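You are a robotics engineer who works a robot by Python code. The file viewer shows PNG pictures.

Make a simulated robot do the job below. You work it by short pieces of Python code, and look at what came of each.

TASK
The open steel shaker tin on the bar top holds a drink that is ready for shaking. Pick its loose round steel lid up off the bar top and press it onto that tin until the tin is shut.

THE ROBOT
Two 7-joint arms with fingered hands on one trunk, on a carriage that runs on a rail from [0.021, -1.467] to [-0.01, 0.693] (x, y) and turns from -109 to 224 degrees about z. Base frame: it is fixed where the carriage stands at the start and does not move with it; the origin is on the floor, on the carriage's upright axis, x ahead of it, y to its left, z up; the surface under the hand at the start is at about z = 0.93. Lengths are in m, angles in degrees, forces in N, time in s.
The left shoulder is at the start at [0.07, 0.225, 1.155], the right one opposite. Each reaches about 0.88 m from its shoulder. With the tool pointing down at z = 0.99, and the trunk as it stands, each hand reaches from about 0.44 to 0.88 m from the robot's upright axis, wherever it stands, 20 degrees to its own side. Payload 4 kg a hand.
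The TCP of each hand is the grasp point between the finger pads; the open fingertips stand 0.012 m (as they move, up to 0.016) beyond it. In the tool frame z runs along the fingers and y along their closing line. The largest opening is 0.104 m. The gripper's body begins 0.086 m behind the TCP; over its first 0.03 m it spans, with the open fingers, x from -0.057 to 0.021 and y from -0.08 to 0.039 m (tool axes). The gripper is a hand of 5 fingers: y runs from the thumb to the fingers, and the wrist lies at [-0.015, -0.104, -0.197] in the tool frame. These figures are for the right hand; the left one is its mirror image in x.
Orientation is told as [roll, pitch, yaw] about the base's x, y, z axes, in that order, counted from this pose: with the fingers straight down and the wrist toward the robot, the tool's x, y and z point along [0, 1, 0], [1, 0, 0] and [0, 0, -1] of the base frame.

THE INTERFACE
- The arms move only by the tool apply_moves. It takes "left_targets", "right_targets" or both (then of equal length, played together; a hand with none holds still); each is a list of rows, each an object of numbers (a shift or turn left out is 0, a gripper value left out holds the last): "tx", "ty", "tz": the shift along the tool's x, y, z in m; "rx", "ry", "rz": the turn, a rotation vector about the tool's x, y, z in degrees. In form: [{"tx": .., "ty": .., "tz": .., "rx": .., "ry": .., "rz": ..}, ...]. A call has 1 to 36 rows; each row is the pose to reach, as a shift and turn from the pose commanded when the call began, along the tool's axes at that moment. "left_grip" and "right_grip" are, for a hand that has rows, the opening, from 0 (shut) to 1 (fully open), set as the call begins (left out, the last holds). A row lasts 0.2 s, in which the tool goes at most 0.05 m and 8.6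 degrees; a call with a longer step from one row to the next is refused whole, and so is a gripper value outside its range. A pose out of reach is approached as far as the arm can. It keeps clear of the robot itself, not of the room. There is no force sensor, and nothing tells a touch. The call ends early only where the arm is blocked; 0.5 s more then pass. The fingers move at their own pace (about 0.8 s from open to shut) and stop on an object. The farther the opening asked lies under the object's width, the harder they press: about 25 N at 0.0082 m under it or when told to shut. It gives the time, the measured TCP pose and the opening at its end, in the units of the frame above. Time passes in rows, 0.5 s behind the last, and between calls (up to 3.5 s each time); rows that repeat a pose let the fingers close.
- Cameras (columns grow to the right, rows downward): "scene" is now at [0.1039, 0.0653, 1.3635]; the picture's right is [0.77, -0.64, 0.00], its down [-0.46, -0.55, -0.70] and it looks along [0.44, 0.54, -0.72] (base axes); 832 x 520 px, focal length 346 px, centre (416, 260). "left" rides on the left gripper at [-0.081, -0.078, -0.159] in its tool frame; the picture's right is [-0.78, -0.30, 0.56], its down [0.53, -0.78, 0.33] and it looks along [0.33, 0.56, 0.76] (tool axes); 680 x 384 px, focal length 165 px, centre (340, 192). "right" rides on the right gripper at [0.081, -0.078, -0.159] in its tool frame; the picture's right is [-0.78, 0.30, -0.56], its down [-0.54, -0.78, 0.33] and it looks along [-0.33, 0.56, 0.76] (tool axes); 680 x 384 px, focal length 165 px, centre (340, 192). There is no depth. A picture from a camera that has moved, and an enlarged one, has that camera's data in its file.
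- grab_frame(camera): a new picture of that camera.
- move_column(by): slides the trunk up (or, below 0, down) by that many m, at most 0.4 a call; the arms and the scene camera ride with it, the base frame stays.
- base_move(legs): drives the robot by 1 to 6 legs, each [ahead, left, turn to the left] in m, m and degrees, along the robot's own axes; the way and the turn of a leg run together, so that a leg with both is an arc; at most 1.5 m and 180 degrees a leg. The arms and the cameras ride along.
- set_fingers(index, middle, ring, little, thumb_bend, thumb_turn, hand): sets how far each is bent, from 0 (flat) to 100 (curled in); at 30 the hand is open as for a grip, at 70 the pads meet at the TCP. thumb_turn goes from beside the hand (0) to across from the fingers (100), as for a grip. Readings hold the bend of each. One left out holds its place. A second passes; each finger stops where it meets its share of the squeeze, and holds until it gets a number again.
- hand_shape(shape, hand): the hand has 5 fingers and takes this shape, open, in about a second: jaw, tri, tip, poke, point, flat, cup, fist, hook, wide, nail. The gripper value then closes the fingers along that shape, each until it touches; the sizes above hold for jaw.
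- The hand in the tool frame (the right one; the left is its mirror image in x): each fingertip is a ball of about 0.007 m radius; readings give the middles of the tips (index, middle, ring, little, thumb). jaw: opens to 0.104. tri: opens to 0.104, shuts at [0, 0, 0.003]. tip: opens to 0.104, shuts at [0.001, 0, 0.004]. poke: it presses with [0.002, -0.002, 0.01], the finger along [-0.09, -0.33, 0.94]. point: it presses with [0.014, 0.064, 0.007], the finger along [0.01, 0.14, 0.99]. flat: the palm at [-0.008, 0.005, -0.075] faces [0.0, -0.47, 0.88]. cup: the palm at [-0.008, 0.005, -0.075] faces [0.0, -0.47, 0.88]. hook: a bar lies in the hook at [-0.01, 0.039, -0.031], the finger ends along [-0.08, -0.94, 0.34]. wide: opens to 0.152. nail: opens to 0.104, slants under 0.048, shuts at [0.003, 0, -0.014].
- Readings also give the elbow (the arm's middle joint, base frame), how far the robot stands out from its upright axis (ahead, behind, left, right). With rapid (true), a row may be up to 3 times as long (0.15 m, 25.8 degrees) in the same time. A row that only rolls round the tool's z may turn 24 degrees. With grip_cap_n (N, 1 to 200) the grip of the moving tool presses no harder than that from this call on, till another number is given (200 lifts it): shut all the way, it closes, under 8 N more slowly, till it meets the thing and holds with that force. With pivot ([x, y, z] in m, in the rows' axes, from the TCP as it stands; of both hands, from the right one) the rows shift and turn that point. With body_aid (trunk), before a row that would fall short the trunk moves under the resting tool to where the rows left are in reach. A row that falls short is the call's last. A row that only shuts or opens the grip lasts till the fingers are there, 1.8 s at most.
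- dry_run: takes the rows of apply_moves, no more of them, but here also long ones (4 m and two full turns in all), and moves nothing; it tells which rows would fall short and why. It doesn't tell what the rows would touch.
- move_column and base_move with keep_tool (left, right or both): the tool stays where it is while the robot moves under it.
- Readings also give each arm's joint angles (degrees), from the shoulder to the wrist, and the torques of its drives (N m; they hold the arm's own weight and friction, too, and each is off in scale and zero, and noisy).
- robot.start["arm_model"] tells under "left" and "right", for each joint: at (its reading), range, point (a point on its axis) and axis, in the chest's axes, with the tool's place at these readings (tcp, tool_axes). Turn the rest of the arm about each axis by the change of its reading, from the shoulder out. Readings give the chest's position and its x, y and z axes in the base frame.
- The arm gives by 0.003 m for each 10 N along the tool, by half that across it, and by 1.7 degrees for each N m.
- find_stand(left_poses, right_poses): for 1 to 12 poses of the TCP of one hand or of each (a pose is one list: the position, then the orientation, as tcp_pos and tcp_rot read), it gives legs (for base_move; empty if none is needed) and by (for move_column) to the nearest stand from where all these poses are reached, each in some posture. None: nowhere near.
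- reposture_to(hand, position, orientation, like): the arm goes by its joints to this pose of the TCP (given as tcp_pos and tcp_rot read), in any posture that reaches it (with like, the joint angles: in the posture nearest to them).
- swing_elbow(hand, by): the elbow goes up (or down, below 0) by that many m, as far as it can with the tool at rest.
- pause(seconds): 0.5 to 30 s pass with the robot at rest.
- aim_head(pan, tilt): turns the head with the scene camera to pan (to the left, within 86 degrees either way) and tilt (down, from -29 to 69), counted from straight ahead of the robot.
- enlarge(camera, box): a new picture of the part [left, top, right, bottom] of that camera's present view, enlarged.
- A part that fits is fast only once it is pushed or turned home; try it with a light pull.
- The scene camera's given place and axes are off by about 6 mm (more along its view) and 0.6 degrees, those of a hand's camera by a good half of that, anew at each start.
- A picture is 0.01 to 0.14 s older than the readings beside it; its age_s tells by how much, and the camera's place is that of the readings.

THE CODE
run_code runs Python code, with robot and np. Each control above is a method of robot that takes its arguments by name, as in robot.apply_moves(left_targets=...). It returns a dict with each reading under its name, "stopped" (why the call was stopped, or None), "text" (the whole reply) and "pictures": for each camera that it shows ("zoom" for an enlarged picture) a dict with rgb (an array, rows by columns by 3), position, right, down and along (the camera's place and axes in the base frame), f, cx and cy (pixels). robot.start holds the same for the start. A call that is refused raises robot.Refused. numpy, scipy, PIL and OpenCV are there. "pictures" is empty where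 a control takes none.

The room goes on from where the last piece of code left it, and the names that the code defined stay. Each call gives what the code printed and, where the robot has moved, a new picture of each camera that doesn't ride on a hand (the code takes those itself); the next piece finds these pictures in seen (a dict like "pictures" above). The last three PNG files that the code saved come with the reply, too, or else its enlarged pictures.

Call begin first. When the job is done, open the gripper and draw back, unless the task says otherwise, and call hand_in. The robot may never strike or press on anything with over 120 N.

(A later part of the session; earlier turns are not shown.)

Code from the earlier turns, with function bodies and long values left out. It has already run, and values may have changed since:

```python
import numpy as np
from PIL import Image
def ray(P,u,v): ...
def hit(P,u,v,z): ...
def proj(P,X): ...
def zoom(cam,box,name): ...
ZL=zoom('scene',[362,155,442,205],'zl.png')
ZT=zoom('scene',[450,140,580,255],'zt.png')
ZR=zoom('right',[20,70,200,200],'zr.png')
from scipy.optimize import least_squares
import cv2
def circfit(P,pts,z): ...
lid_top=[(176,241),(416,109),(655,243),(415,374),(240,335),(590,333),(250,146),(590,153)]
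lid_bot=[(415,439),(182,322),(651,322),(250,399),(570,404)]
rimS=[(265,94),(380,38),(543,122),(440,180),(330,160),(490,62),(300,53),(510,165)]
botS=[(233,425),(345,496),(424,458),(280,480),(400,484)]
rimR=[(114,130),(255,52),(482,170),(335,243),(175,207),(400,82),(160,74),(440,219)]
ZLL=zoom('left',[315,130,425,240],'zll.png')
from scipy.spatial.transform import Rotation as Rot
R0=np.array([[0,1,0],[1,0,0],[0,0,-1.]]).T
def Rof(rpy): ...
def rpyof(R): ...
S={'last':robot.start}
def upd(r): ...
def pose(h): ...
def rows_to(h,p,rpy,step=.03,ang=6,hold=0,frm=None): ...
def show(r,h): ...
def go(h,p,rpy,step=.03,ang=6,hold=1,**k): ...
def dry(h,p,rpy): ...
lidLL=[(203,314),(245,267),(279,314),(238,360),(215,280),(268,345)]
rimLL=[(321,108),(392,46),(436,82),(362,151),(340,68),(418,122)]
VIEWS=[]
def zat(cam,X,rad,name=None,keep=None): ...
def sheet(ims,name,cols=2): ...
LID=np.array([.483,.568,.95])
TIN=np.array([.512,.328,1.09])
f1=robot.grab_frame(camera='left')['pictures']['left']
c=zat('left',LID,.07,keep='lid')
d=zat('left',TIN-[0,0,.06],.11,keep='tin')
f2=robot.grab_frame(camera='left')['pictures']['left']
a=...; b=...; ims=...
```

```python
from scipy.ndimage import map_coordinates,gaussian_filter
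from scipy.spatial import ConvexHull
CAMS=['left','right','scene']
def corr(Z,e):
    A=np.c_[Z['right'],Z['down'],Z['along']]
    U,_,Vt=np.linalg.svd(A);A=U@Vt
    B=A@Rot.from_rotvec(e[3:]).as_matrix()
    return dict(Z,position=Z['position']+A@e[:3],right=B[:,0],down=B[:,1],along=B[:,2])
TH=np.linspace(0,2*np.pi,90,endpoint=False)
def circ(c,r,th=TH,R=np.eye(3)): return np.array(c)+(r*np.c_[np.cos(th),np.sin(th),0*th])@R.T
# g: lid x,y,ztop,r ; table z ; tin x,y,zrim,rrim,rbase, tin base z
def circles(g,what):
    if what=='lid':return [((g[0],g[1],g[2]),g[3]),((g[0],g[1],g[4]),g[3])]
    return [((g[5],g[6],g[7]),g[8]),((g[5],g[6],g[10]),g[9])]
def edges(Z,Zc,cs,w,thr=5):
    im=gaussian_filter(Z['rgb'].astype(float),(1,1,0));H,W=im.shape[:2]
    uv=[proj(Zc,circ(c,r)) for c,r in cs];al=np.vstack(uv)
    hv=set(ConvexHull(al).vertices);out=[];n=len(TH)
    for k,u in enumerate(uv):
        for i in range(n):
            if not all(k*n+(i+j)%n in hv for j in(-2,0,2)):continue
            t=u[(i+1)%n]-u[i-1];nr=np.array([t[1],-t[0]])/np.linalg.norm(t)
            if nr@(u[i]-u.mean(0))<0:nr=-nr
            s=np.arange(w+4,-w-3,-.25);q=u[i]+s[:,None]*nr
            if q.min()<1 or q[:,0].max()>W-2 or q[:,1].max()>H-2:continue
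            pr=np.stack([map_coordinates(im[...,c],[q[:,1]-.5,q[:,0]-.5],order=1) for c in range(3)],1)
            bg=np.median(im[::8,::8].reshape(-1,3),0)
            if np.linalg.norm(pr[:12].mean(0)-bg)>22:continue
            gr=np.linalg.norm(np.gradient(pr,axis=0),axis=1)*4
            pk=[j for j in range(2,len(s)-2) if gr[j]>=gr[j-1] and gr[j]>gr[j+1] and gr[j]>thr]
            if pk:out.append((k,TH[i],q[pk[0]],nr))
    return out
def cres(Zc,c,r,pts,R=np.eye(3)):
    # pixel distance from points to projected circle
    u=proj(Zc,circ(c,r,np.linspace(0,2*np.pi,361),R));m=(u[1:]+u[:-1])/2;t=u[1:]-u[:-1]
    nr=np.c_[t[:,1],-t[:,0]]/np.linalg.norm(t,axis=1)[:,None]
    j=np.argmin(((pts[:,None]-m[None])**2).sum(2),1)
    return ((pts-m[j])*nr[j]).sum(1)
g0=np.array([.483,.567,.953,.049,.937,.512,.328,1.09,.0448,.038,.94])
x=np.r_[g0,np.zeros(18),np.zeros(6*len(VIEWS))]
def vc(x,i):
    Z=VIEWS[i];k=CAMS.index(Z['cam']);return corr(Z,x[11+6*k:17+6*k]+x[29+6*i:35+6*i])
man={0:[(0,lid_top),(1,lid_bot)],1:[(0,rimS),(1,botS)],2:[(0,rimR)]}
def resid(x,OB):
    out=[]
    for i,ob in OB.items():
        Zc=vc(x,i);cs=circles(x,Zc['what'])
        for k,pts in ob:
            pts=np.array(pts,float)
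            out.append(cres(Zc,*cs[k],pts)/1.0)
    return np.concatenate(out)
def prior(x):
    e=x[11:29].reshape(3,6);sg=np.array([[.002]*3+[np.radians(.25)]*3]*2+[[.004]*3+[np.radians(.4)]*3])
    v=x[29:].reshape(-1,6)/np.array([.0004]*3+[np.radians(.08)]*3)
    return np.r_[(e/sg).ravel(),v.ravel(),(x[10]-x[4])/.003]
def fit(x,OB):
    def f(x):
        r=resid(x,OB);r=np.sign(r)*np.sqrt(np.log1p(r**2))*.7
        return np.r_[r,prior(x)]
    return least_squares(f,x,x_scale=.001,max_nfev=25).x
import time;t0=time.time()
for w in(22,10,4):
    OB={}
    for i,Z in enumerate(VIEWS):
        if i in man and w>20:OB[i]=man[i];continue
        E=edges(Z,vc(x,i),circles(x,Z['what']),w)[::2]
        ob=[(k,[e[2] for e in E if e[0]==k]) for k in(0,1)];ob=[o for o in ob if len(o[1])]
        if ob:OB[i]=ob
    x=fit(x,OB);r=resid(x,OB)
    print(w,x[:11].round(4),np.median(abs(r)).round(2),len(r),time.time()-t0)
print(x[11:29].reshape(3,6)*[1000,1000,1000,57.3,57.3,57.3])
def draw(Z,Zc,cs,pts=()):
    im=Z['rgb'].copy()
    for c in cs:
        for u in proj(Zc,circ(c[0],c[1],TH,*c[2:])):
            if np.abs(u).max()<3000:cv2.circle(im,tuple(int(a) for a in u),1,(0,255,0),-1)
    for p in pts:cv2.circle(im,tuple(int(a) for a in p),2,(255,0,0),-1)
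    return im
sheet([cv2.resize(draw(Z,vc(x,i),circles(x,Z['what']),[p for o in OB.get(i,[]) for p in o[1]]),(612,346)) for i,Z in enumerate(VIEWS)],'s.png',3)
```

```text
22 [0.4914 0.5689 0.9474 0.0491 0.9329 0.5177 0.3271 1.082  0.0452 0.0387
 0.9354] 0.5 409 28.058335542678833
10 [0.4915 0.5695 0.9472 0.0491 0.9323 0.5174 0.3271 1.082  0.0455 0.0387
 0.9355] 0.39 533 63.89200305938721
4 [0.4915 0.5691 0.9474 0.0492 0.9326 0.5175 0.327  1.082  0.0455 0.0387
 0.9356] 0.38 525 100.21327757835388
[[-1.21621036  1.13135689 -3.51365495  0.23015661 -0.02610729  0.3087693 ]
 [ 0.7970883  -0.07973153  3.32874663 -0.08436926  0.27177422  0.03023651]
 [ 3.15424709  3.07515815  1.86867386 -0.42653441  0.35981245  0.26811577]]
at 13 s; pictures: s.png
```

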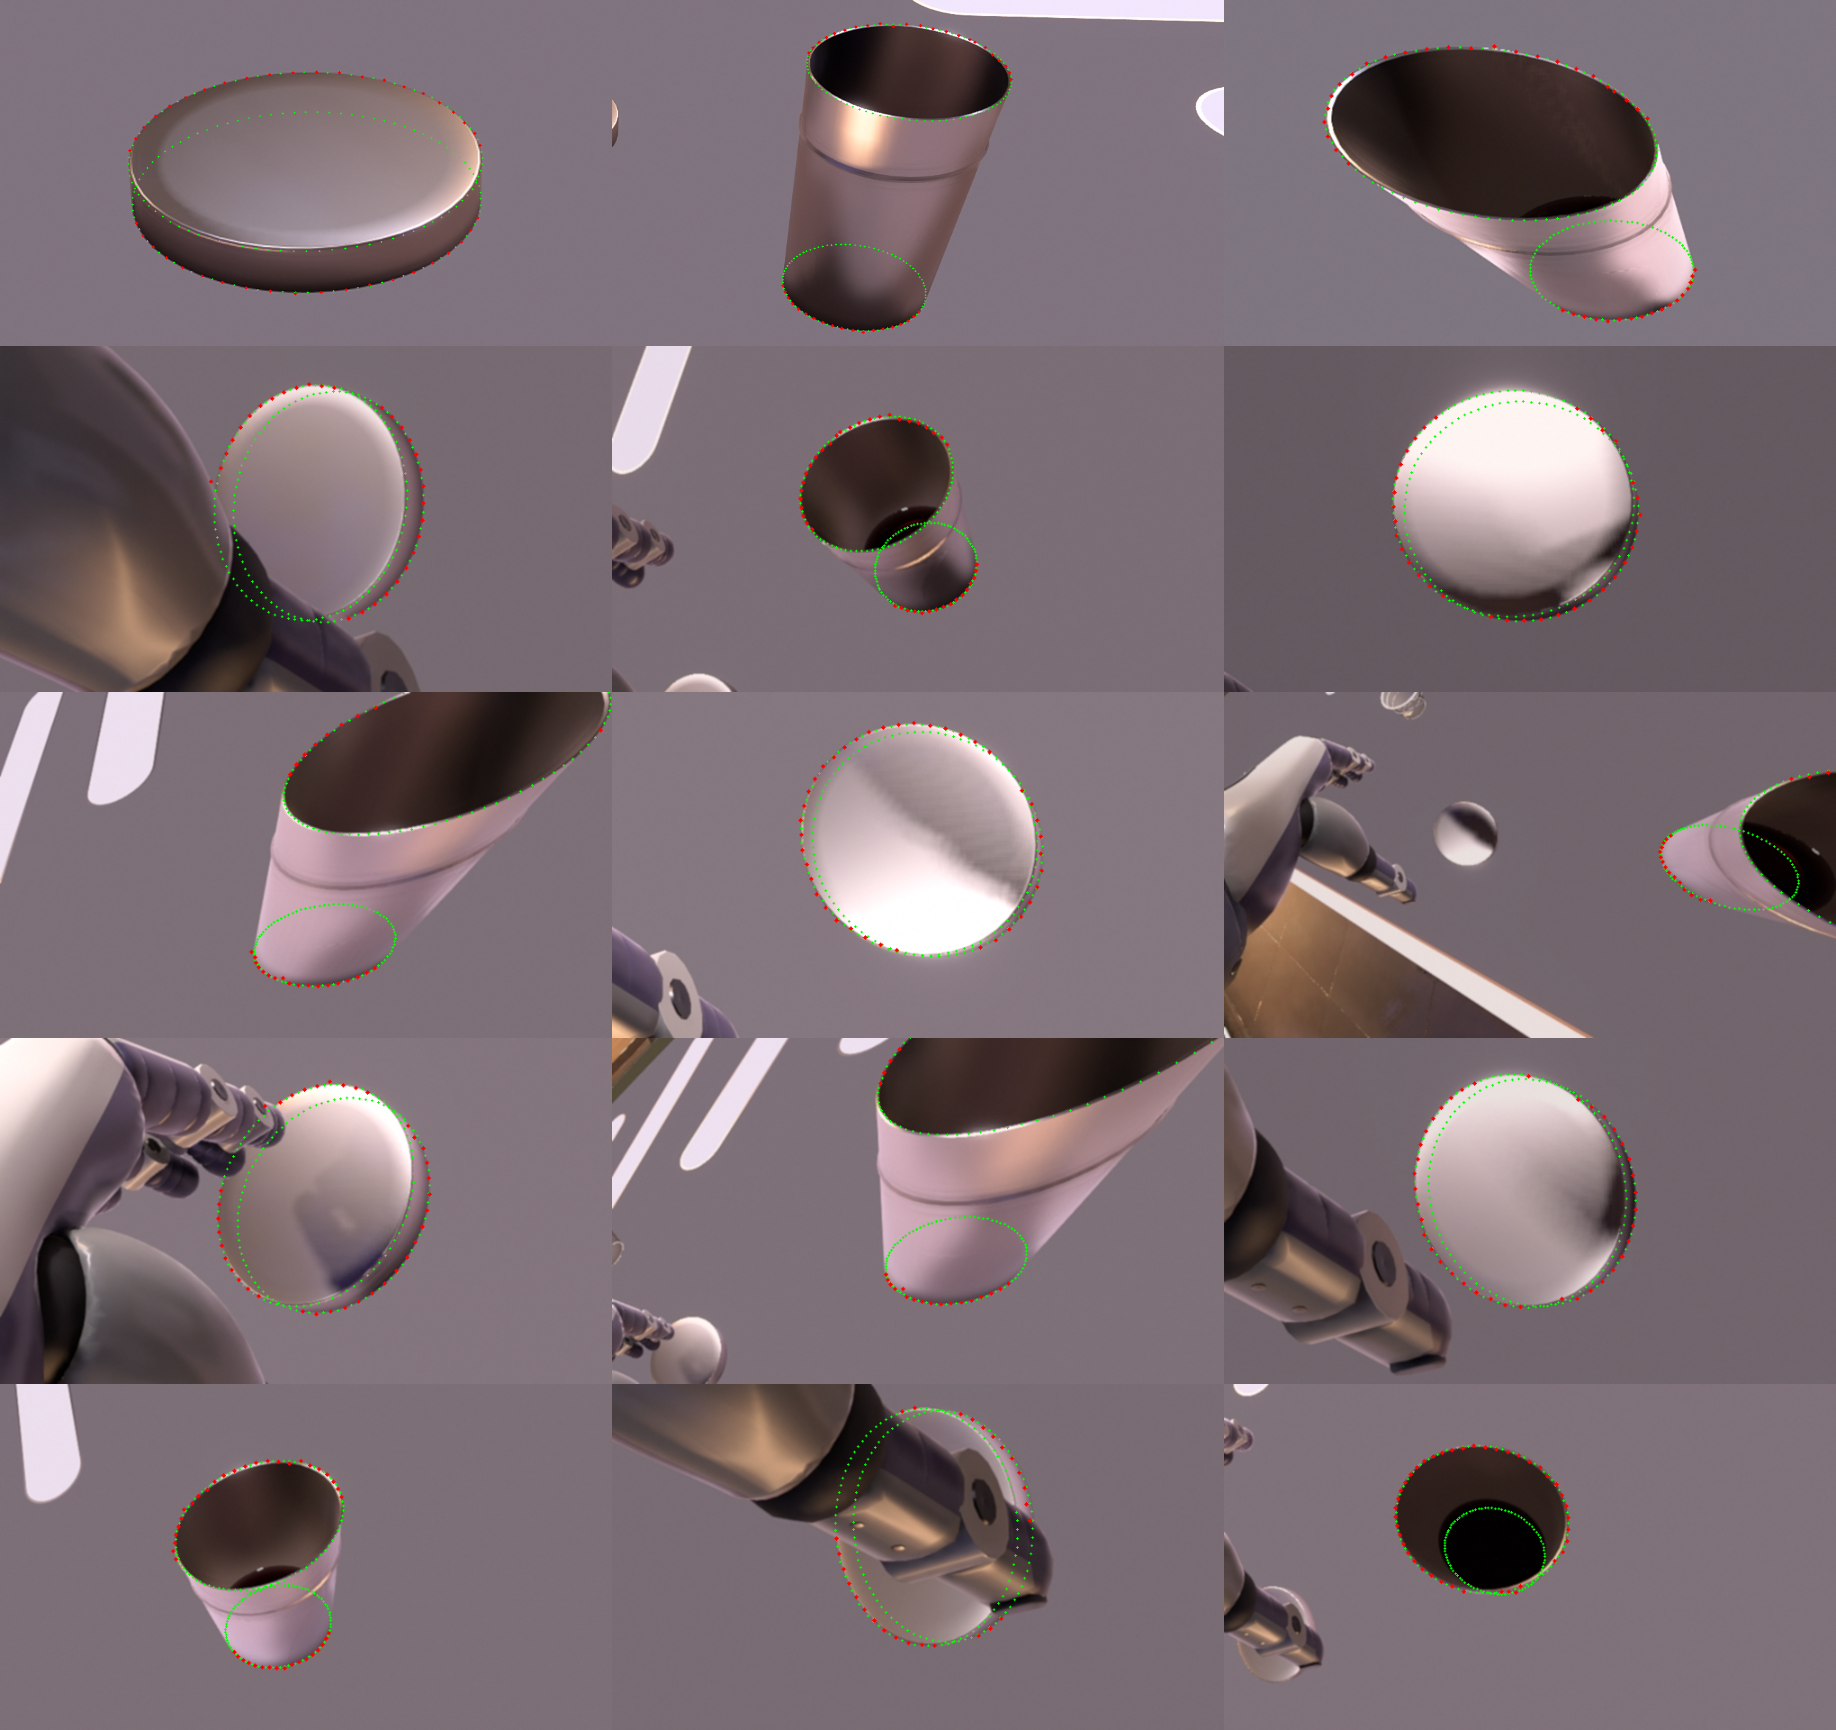

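```python
XF=x.copy();ECAM={c:XF[11+6*k:17+6*k] for k,c in enumerate(CAMS)}
LID=np.array([.4915,.5692,.9474]);TIN=np.array([.5175,.327,1.082]);TAB=.9326
go('left',[.4915,.569,1.15],[0,0,15])
go('left',[.4915,.569,1.02],[0,0,15])
r=upd(robot.hand_shape(shape='wide',hand='left'));print(r['left_width'],r['left_fingertips'],r['left_bend'])
for g in(.8,.72,.645,.58,.8):
    r=upd(robot.apply_moves(left_targets=[{}]*2,left_grip=g));print(g,r['left_width'],r['left_fingertips'],r['left_bend'])
show(r,'left')
a=zat('scene',[.4915,.569,1.0],.11,'a.png')
```

```text
left [0.4911, 0.57, 1.1496] [-0.3, 0.1, 15.0] w 0.1039 j [8.1, 117.1, -3.6, 89.3, 108.3, -59.2, 14.8] el [0.0681, 0.5275, 1.308] chest [0.0, -0.0004, 1.1548] stop None
left [0.4897, 0.5701, 1.02] [0.0, -0.2, 15.0] w 0.1039 j [9.7, 111.0, -19.2, 98.6, 95.3, -43.5, 23.5] el [0.0709, 0.5401, 1.2727] chest [-0.0001, 0.0008, 1.1561] stop None
0.1507 [[-0.0056, 0.0813, -0.0138], [0.0109, 0.0823, -0.0114], [0.0285, 0.079, -0.0125], [0.0458, 0.073, -0.0318], [-0.0013, -0.0835, -0.0141]] [15.0, 17.0, 17.0, 7.0, 0.0, 100.0]
0.8 0.122 [[-0.0068, 0.0658, -0.0021], [0.0097, 0.0681, -0.0011], [0.0281, 0.0693, -0.0048], [0.0438, 0.065, -0.0254], [0.0001, -0.0664, -0.0031]] [27.0, 26.0, 24.0, 19.0, 2.0, 99.0]
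0.72 0.0945 [[-0.0062, 0.0548, 0.0025], [0.0113, 0.0584, 0.0027], [0.027, 0.0625, -0.0011], [0.0436, 0.0595, -0.0208], [0.0005, -0.0533, 0.0027]] [33.0, 30.0, 28.0, 28.0, 35.0, 98.0]
0.645 0.0975 [[-0.0057, 0.0548, 0.0042], [0.0112, 0.0553, 0.0039], [0.0269, 0.0572, -0.0003], [0.0425, 0.0551, -0.0176], [0.0007, -0.0561, 0.0022]] [33.0, 32.0, 32.0, 32.0, 32.0, 98.0]
0.58 0.0904 [[-0.0062, 0.0496, 0.0058], [0.0118, 0.0498, 0.0038], [0.0272, 0.0516, -0.0006], [0.043, 0.0513, -0.017], [-0.0006, -0.0482, 0.0037]] [35.0, 37.0, 36.0, 37.0, 37.0, 98.0]
0.8 0.1223 [[-0.0058, 0.0675, -0.002], [0.0112, 0.0678, -0.0011], [0.0267, 0.0682, -0.0052], [0.0431, 0.0653, -0.0245], [-0.0006, -0.0686, -0.0036]] [26.0, 25.0, 24.0, 19.0, 0.0, 99.0]
left [0.4899, 0.5703, 1.0203] [0.0, -0.2, 15.0] w 0.1223 j [9.6, 111.1, -19.2, 98.6, 95.3, -43.5, 23.5] el [0.0709, 0.5401, 1.2727] chest [0.0001, 0.0009, 1.1561] stop None
at 24 s; pictures: scene, a.png
```

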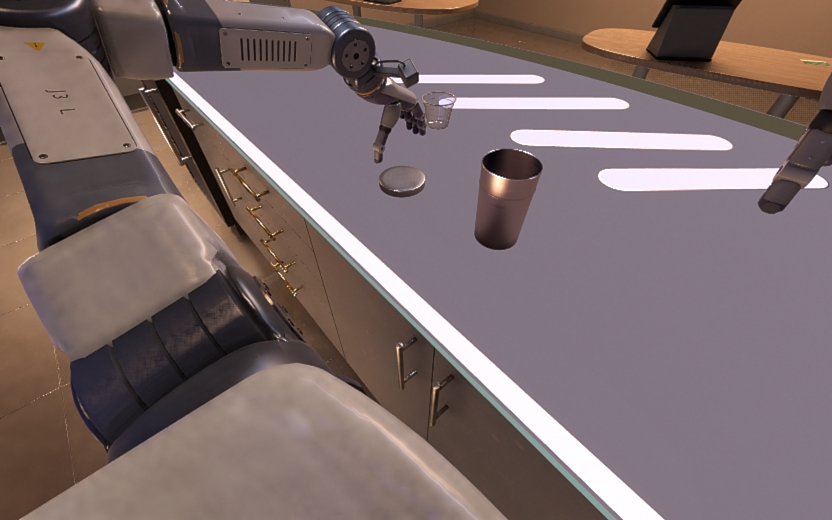

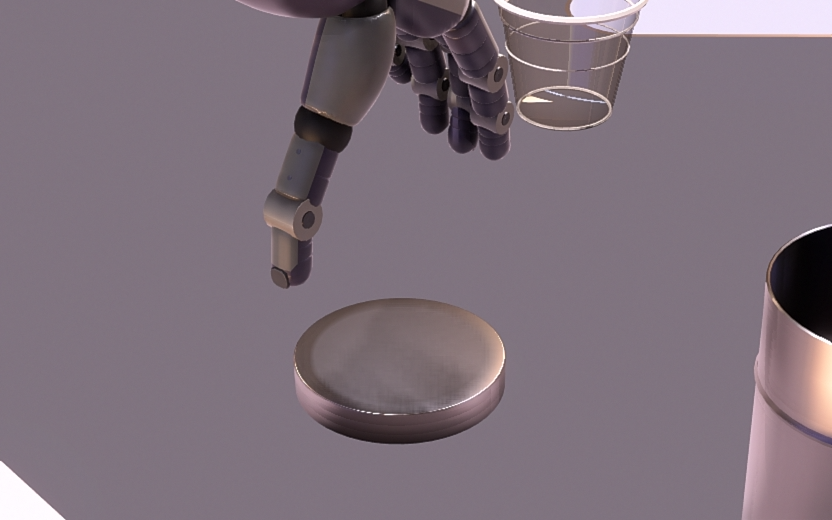

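```python
r=upd(robot.apply_moves(left_targets=[{}]*6,left_grip=.745));print(r['left_width'],r['left_fingertips'],r['left_bend'])
YAW=15
Rg=Rof([0,0,YAW])
pg=LID-Rg@np.array([.004,0,0]);print(pg)
r=go('left',[pg[0],pg[1],.968],[0,0,YAW],step=.015,hold=3)
print(r['left_width'],r['left_fingertips'])
def tips(h):
    p,R=pose(h);return p+np.array(S['last'][h+'_fingertips'])@R.T
def cz(Z):return corr(Z,ECAM[Z['cam']])
def mark(Z,cs=(),h='left'):
    Zc=cz(Z);im=draw(Z,Zc,cs)
    for t in tips(h):
        u=proj(Zc,t);rr=Zc['f']*.007/((t-Zc['position'])@Zc['along'])
        cv2.circle(im,(int(u[0]),int(u[1])),int(rr),(255,255,0),1)
    return im
cs=[(LID,.0492),((*LID[:2],TAB),.0492)]
a=zat('scene',LID+[0,0,.01],.075);b=zat('left',LID,.075)
Image.fromarray(mark(a,cs)).save('a.png');Image.fromarray(mark(b,cs)).save('b.png')
print(np.linalg.norm(tips('left')[:,:2]-LID[:2],axis=1),tips('left')[:,2])
```

```text
0.1146 [[-0.0061, 0.0616, -0.0001], [0.0108, 0.0628, 0.0009], [0.0272, 0.065, -0.0022], [0.0431, 0.0613, -0.0221], [0.0, -0.0632, -0.0012]] [28.0, 28.0, 27.0, 25.0, 18.0, 97.0]
[0.49253528 0.5653363  0.9474    ]
left [0.4937, 0.5649, 0.9677] [0.4, 0.2, 14.8] w 0.1146 j [4.5, 107.0, -19.0, 99.4, 87.1, -39.8, 28.9] el [0.0812, 0.5526, 1.2501] chest [0.0, 0.0008, 1.1561] stop None
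0.1146 [[-0.0061, 0.0616, -0.0001], [0.0108, 0.0628, 0.0009], [0.0272, 0.065, -0.0022], [0.0431, 0.0613, -0.0221], [0.0, -0.0632, -0.0012]]
[0.06355618 0.06411491 0.06975303 0.0731829  0.06234634] [0.96754239 0.96665621 0.96986293 0.98988624 0.96912057]
at 28 s; pictures: scene, a.png, b.png
```

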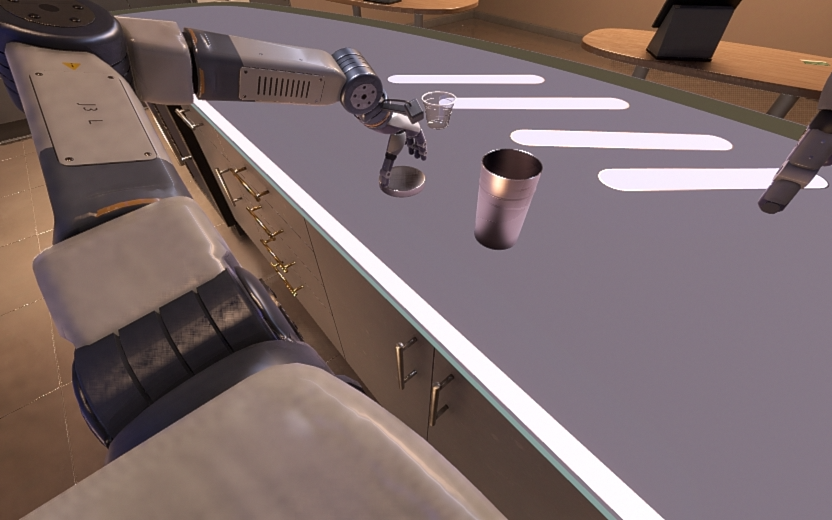

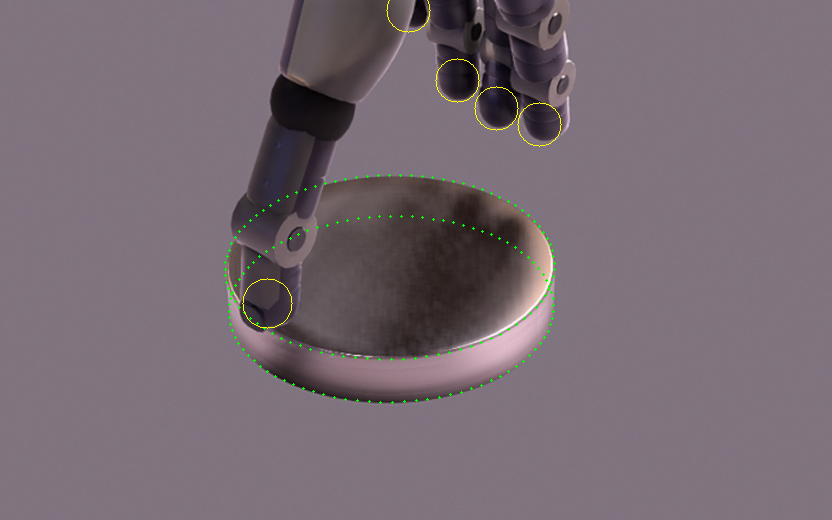

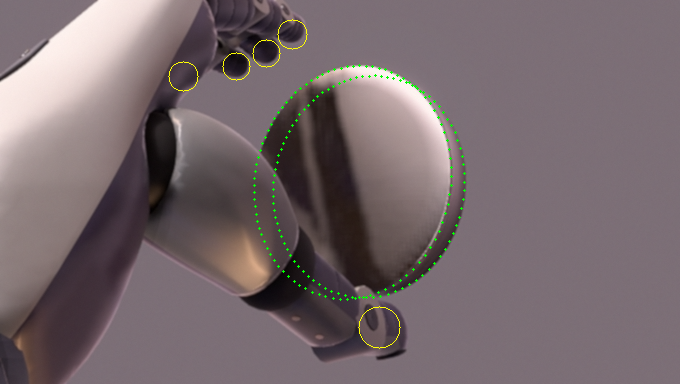

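```python
r=go('left',[pg[0]-.0005,pg[1],.945],[0,0,YAW],step=.006,hold=3)
print(np.linalg.norm(tips('left')[:,:2]-LID[:2],axis=1),tips('left')[:,2],r['left_joint torques'])
a=zat('scene',LID+[0,0,.01],.075)
r=upd(robot.apply_moves(left_targets=[{}]*8,left_grip=0.45,grip_cap_n=14));show(r,'left');print(r['left_fingertips'],r['left_bend'],r['left_joint torques'])
print(np.linalg.norm(tips('left')[:,:2]-LID[:2],axis=1),tips('left')[:,2])
a2=zat('scene',LID+[0,0,.01],.075);b=zat('left',LID,.075)
Image.fromarray(a['rgb']).save('a0.png');Image.fromarray(mark(a2,cs)).save('a.png');Image.fromarray(mark(b,cs)).save('b.png')
```

```text
left [0.4928, 0.5642, 0.9464] [0.0, -0.2, 14.9] w 0.1146 j [3.1, 106.3, -20.6, 99.8, 84.8, -36.6, 30.9] el [0.0828, 0.5546, 1.2458] chest [-0.0007, 0.001, 1.1552] stop None
[0.06259216 0.06302569 0.06859755 0.07199704 0.06344387] [0.94671502 0.94571922 0.94882688 0.96871384 0.94737938] [7.84, 15.33, 8.2, -2.07, -0.34, 0.73, -0.03]
left [0.4929, 0.5655, 0.9471] [0.1, 0.0, 14.9] w 0.0897 j [2.9, 106.3, -20.2, 99.7, 85.1, -37.0, 30.6] el [0.0828, 0.5546, 1.2458] chest [-0.0008, 0.0007, 1.1552] stop None
[[-0.0056, 0.0487, 0.004], [0.0118, 0.05, 0.0047], [0.0271, 0.0476, 0.0003], [0.0421, 0.0415, -0.0118], [-0.0011, -0.0568, 0.0023]] [38.0, 37.0, 39.0, 45.0, 33.0, 98.0] [6.62, 14.18, 7.12, -1.65, -0.3, 0.61, -0.1]
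[0.05001754 0.05101267 0.05329878 0.05666291 0.05662246] [0.94309023 0.9424206  0.9468473  0.95897346 0.94479808]
at 32 s; pictures: scene, a0.png, a.png, b.png
```

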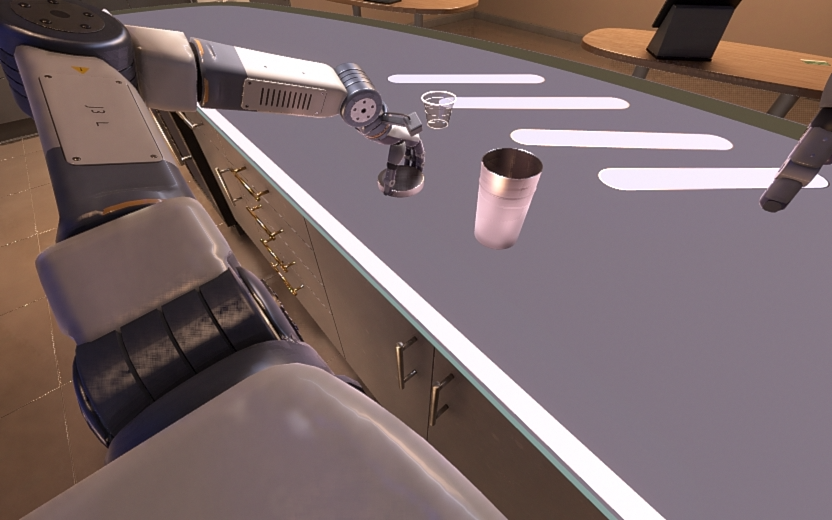

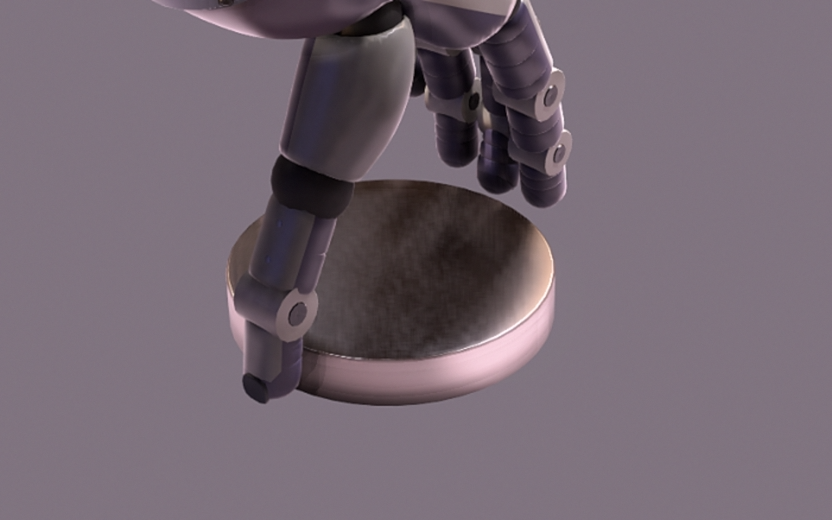

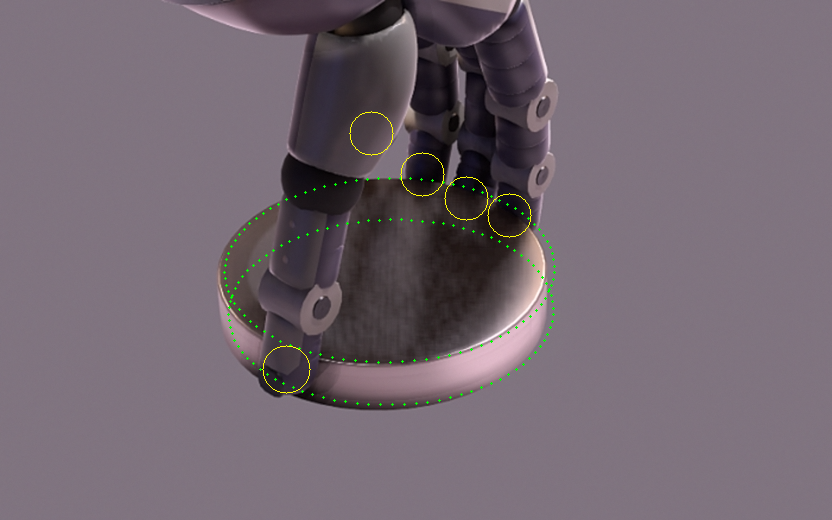

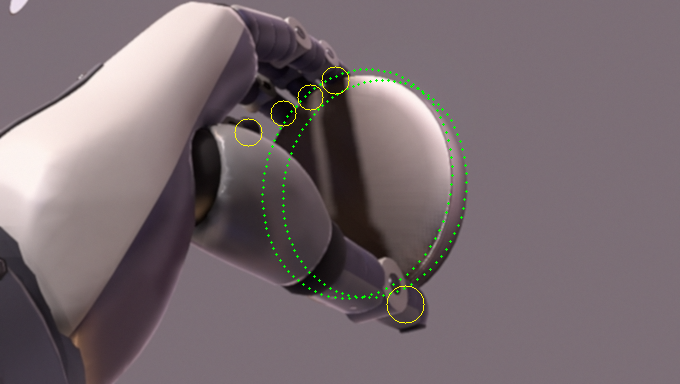

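```python
r=upd(robot.apply_moves(left_targets=[{'tz':-.003*i} for i in range(1,8)]+[{'tz':-.021}]*2));show(r,'left');print(r['left_fingertips'],r['left_bend'])
cs=[(LID+[-.003,0,.021],.0492),((LID[0]-.003,LID[1],TAB+.021),.0492)]
a2=zat('scene',LID+[0,0,.02],.075);b=zat('left',LID+[0,0,.02],.075)
Image.fromarray(mark(a2,cs)).save('a.png');Image.fromarray(mark(b,cs)).save('b.png')
```

```text
left [0.4923, 0.5649, 0.968] [0.2, -0.1, 14.9] w 0.0382 j [5.3, 108.1, -20.6, 99.8, 88.3, -38.5, 28.7] el [0.0771, 0.5512, 1.2529] chest [-0.0006, 0.0009, 1.1551] stop None
[[-0.0059, 0.0211, 0.0029], [0.0105, 0.0245, 0.0032], [0.0277, 0.0394, -0.0006], [0.0418, 0.0201, -0.0113], [-0.0006, -0.0282, 0.0033]] [60.0, 58.0, 46.0, 62.0, 53.0, 100.0]
at 34 s; pictures: scene, a.png, b.png
```

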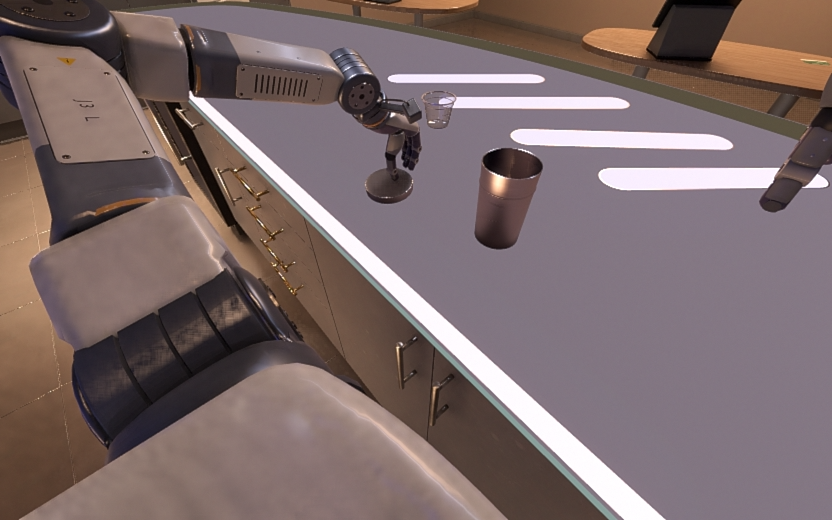

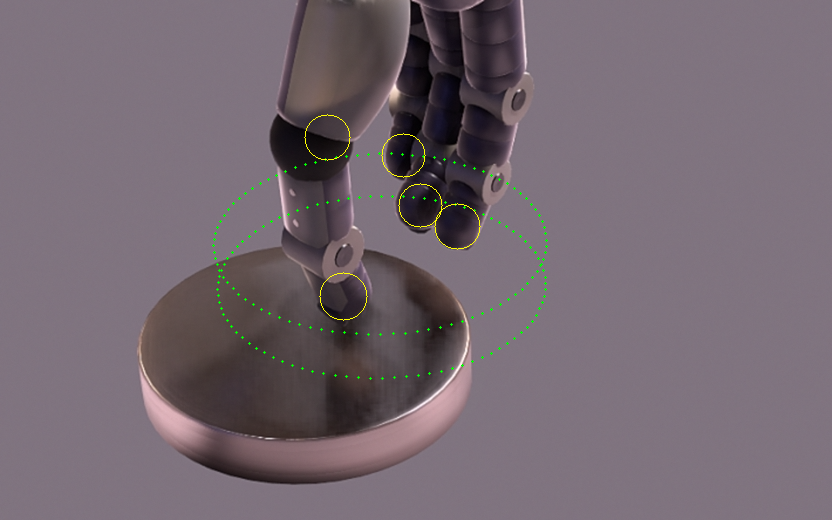

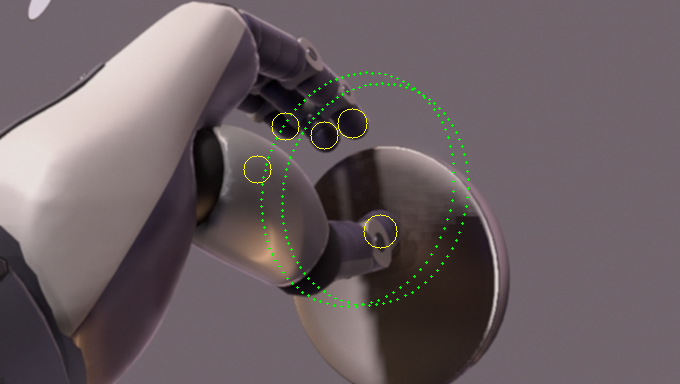

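```python
go('left',[.49,.565,1.03],[0,0,YAW],step=.02)
r=upd(robot.apply_moves(left_targets=[{}]*6,left_grip=.745));print(r['left_width'])
def fitlid(Zs,c0,ws=(30,12,5),free_z=False):
    c=np.array(c0,float)
    def cc(c):return [((c[0],c[1],c[2]),.0492),((c[0],c[1],c[2]-.0148),.0492)]
    for w in ws:
        ob=[(cz(Z),edges(Z,cz(Z),cc(c),w)) for Z in Zs]
        def f(q):
            q=np.r_[q,c[2]][:3];o=[]
            for Zc,E in ob:
                for k in(0,1):
                    pts=np.array([e[2] for e in E if e[0]==k])
                    if len(pts):o.append(cres(Zc,*cc(q)[k],pts))
            return np.concatenate(o)
        s=least_squares(f,c[:3 if free_z else 2],loss='cauchy',x_scale=.001);c=np.r_[s.x,c[2]][:3]
        print(w,c.round(4),len(s.fun),np.median(abs(s.fun)).round(2))
    return c,cc(c)
L0=hit(cz(a2),304,341,.9474);print(L0)
a=zat('scene',L0,.075);b=zat('left',L0,.075)
L2,cs=fitlid([a,b],L0,free_z=True)
L2,cs=fitlid([a,b],[*L2[:2],.9474],ws=(5,))
Image.fromarray(mark(a,cs)).save('a.png');Image.fromarray(mark(b,cs)).save('b.png')
Ps=corr(robot.grab_frame(camera='scene')['pictures']['scene'],ECAM['scene'])
print('edge',hit(Ps,300,205,TAB),hit(Ps,400,300,TAB),hit(Ps,290,212,TAB))
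```

```text
left [0.4913, 0.5653, 1.0292] [-0.3, 0.0, 15.3] w 0.0666 j [9.1, 111.6, -17.6, 98.6, 95.9, -44.7, 24.1] el [0.0728, 0.5422, 1.2776] chest [0.0001, 0.0015, 1.1562] stop None
0.1125
[0.45751796 0.56747782 0.9474    ]
30 [0.45   0.5642 0.9469] 152 0.38
12 [0.4501 0.5642 0.9468] 155 0.39
5 [0.4501 0.5642 0.9468] 155 0.26
5 [0.4497 0.5638 0.9474] 155 0.8
edge [0.28753389 0.6424632  0.9326    ] [0.29493142 0.32593134 0.9326    ] [0.26200037 0.63454203 0.9326    ]
at 38 s; pictures: scene, a.png, b.png
```

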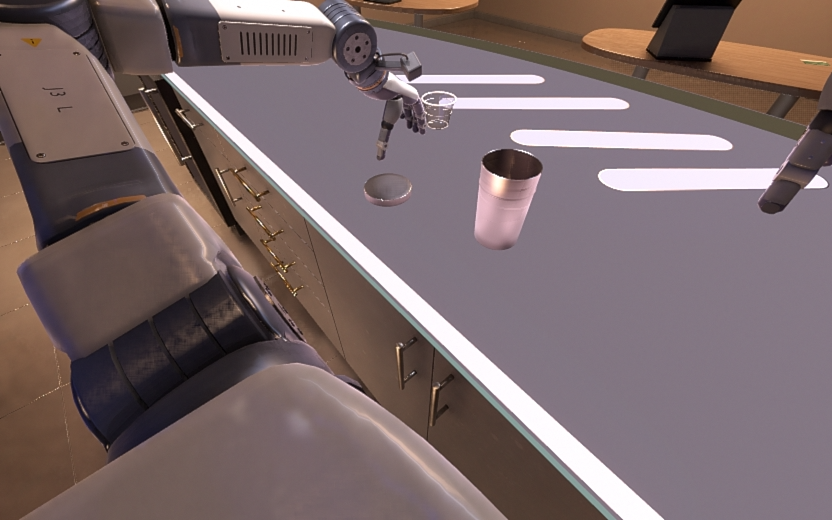

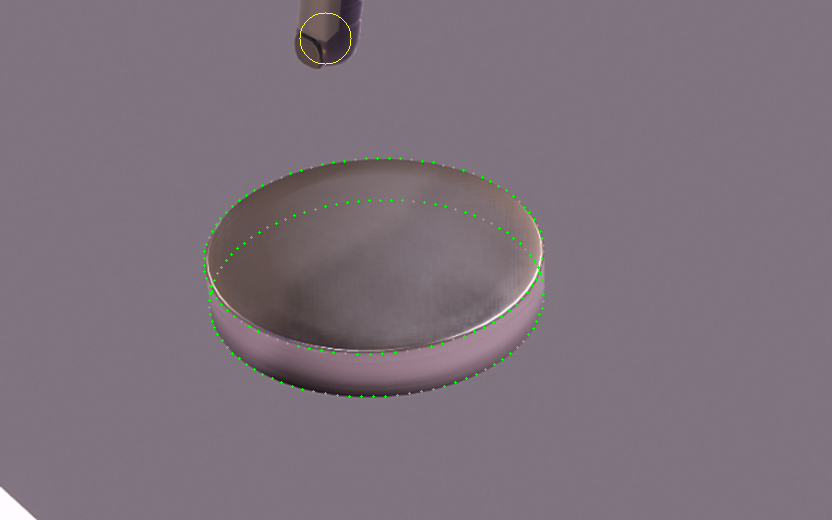

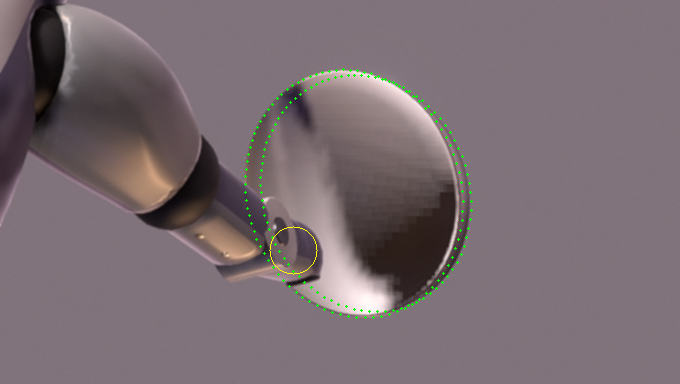

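```python
LID=np.array([.4500,.5641,.947])
r=upd(robot.hand_shape(shape='tri',hand='left'));print(r['left_width'],r['left_fingertips'],r['left_bend'])
r=upd(robot.apply_moves(left_targets=[{}]*3,left_grip=1.));print(r['left_width'],r['left_fingertips'],r['left_bend'])
pg=LID-Rg@np.array([.0015,0,0]);print(pg)
r=go('left',[pg[0],pg[1],1.0],[0,0,YAW],step=.015,hold=2)
r=go('left',[pg[0],pg[1],.963],[0,0,YAW],step=.008,hold=3)
cs=[(LID,.0492),((*LID[:2],TAB),.0492)]
print(np.linalg.norm(tips('left')[:,:2]-LID[:2],axis=1),tips('left')[:,2])
a=zat('scene',LID+[0,0,.01],.075);b=zat('left',LID,.075)
Image.fromarray(mark(a,cs)).save('a.png');Image.fromarray(mark(b,cs)).save('b.png')
```

```text
0.0985 [[-0.0087, 0.0573, 0.0031], [0.0084, 0.059, 0.0038], [0.0254, -0.0069, -0.0515], [0.0369, -0.0084, -0.0558], [-0.0004, -0.0597, 0.0012]] [30.0, 30.0, 93.0, 92.0, 34.0, 97.0]
0.0983 [[-0.0087, 0.0573, 0.0031], [0.0084, 0.059, 0.0038], [0.0244, -0.0065, -0.0544], [0.0369, -0.0088, -0.0604], [-0.0004, -0.0597, 0.0012]] [30.0, 30.0, 95.0, 96.0, 34.0, 97.0]
[0.45038823 0.56265111 0.947     ]
left [0.4507, 0.5642, 0.9999] [-0.3, 0.0, 15.3] w 0.0983 j [19.5, 115.9, -34.9, 106.2, 95.0, -36.6, 25.8] el [0.0383, 0.5342, 1.2908] chest [0.0003, 0.0015, 1.1562] stop None
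left [0.4497, 0.5605, 0.9636] [-0.2, 0.0, 14.8] w 0.0983 j [17.6, 113.7, -37.6, 106.9, 89.3, -32.5, 29.4] el [0.0455, 0.5407, 1.2793] chest [0.0, 0.0014, 1.1562] stop None
[0.05738374 0.05800476 0.02254501 0.03516153 0.06102858] [0.96053039 0.9597707  1.0179145  1.02387083 0.9624014 ]
at 42 s; pictures: scene, a.png, b.png
```

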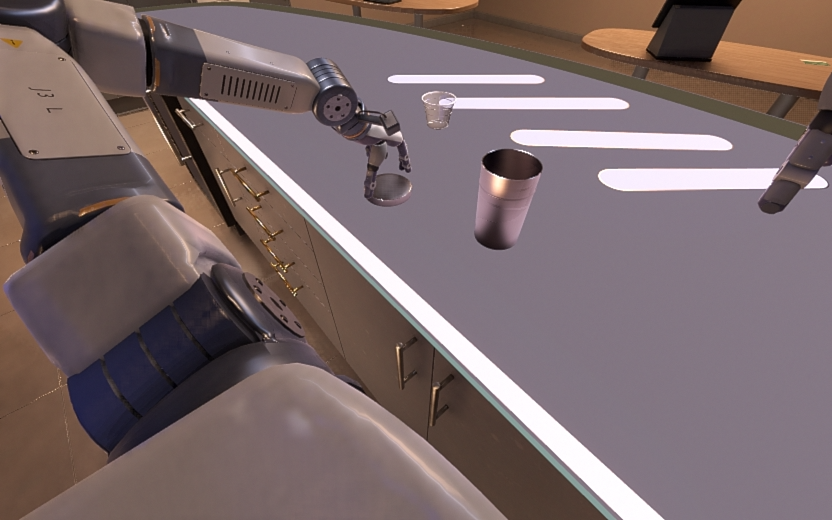

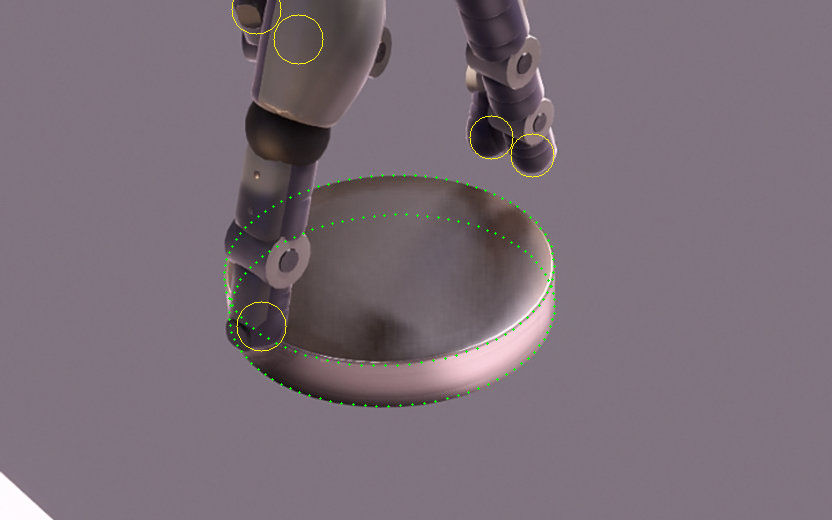

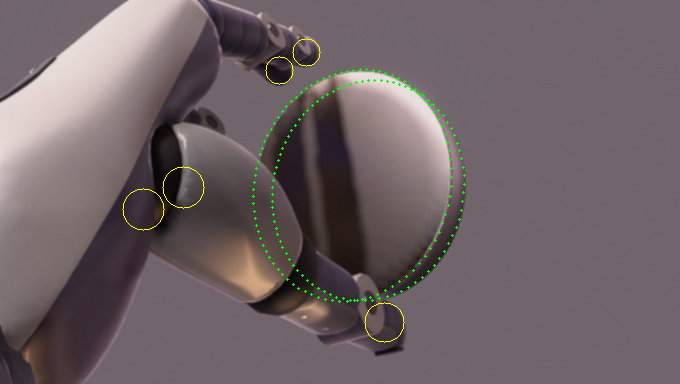

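```python
def nudge(h,d,n=1,hold=2,**k):
    p,R=pose(h);t=R.T@np.array(d,float)
    rows=[dict(tx=t[0]*i/n,ty=t[1]*i/n,tz=t[2]*i/n) for i in range(1,n+1)];rows+=[rows[-1]]*hold
    return upd(robot.apply_moves(**{h+'_targets':rows},**k))
tgt=np.array([.4508,.5643])
p,_=pose('left');r=nudge('left',[*(tgt-p[:2]),-.003]);show(r,'left')
print(np.linalg.norm(tips('left')[:,:2]-LID[:2],axis=1))
zc=.9606
for dz in(-.005,-.005,-.003,-.002,-.0015,-.0015):
    p,_=pose('left');e=np.clip((tgt-p[:2])*.5,-.001,.001)
    r=nudge('left',[*e,dz]);zc+=dz
    print(round(zc,4),r['left_tcp_pos'],r['left_tcp_rot'],r['left_joint torques'],np.linalg.norm(tips('left')[[0,1,4],:2]-LID[:2],axis=1).round(4),tips('left')[[0,1,4],2].round(4),r['stopped'])
a=zat('scene',LID+[0,0,.01],.075);b=zat('left',LID,.075)
Image.fromarray(mark(a,cs)).save('a.png');Image.fromarray(mark(b,cs)).save('b.png')
```

```text
left [0.4503, 0.5655, 0.9589] [0.2, 0.3, 14.9] w 0.0983 j [17.1, 113.1, -37.4, 106.2, 88.8, -32.8, 29.1] el [0.0504, 0.5416, 1.2804] chest [0.0002, 0.0015, 1.1562] stop None
[0.05840512 0.06041139 0.02608619 0.03876438 0.05906213]
0.9556 [0.4499, 0.5637, 0.9553] [0.2, 0.3, 14.9] [5.6, 14.65, 7.82, -2.11, -0.24, 0.7, -0.04] [0.0578 0.0593 0.0599] [0.9519 0.9512 0.9544] None
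0.9506 [0.45, 0.5637, 0.9496] [0.2, 0.3, 14.9] [6.22, 15.09, 7.91, -1.86, -0.18, 0.61, -0.1] [0.0579 0.0594 0.0598] [0.9462 0.9455 0.9487] None
0.9476 [0.4516, 0.5643, 0.9459] [0.2, 0.3, 14.9] [6.49, 14.91, 7.58, -1.8, -0.3, 0.75, 0.03] [0.0596 0.0611 0.0581] [0.9425 0.9418 0.945 ] None
0.9456 [0.4504, 0.5638, 0.9462] [0.2, 0.3, 14.9] [5.47, 14.22, 7.43, -2.32, -0.34, 0.79, -0.02] [0.0583 0.0598 0.0594] [0.9428 0.9421 0.9453] None
0.9441 [0.4507, 0.565, 0.9445] [0.2, 0.3, 14.9] [6.4, 14.9, 7.45, -2.28, -0.25, 0.69, -0.05] [0.0587 0.0606 0.0588] [0.9411 0.9404 0.9436] None
0.9426 [0.4527, 0.5646, 0.9433] [0.2, 0.3, 14.9] [5.4, 14.42, 7.61, -2.39, -0.21, 0.68, -0.07] [0.0607 0.0623 0.057 ] [0.9399 0.9392 0.9424] None
at 48 s; pictures: scene, a.png, b.png
```

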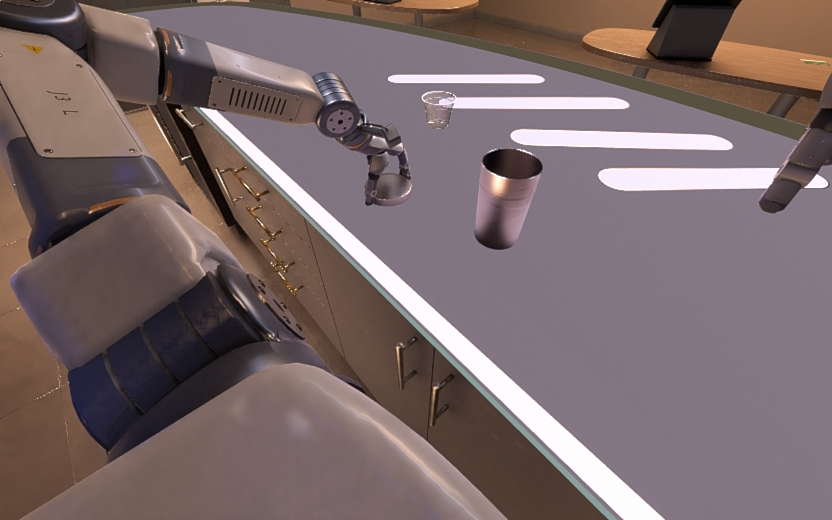

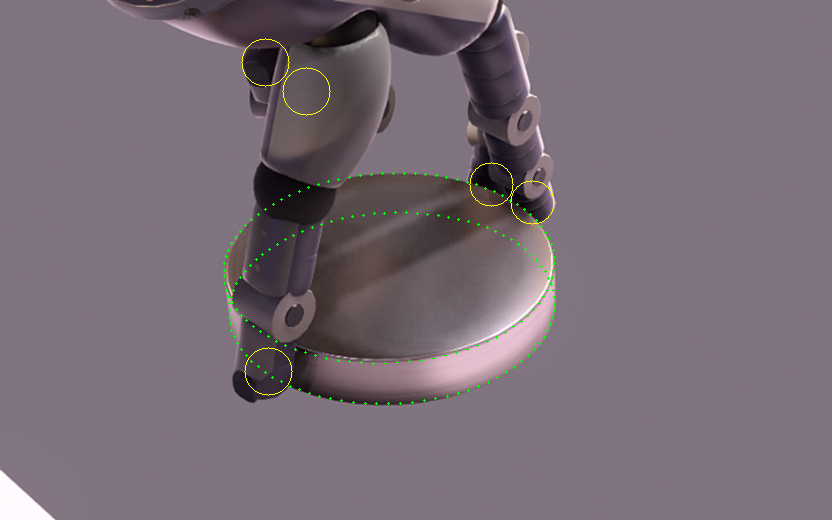

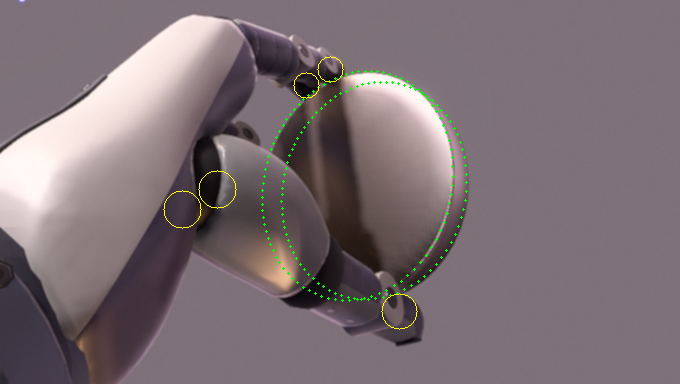

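```python
base=np.array([5.9,14.65,7.6,-2.15,-.26,.70,-.05])
for i in range(6):
    r=nudge('left',[0,0,-.001]);zc-=.001
    t=np.array(r['left_joint torques'])-base
    print(round(zc,4),r['left_tcp_pos'],r['left_tcp_rot'],t.round(2),r['left_fingertips'][1],r['left_fingertips'][4],r['stopped'])
    if t[1]<-1.2 or abs(t[5])>.3:break
a=zat('scene',LID+[0,0,.01],.075)
Image.fromarray(mark(a,cs)).save('a.png')
```

```text
0.9416 [0.4527, 0.5645, 0.9428] [0.3, 0.1, 14.8] [-0.05 -0.26 -0.59  0.35  0.01 -0.05  0.09] [0.0084, 0.059, 0.0038] [-0.0004, -0.0597, 0.0012] None
0.9406 [0.4522, 0.5645, 0.9413] [0.4, 0.0, 14.8] [-0.83 -0.56 -1.3   0.83  0.06 -0.26  0.04] [0.0084, 0.059, 0.0038] [-0.0004, -0.0597, 0.0012] None
0.9396 [0.4525, 0.5644, 0.9415] [0.3, -0.5, 14.8] [-1.3  -1.1  -1.99  1.    0.1  -0.35  0.06] [0.0084, 0.059, 0.0038] [-0.0004, -0.0597, 0.0012] None
at 50 s; pictures: scene, a.png
```

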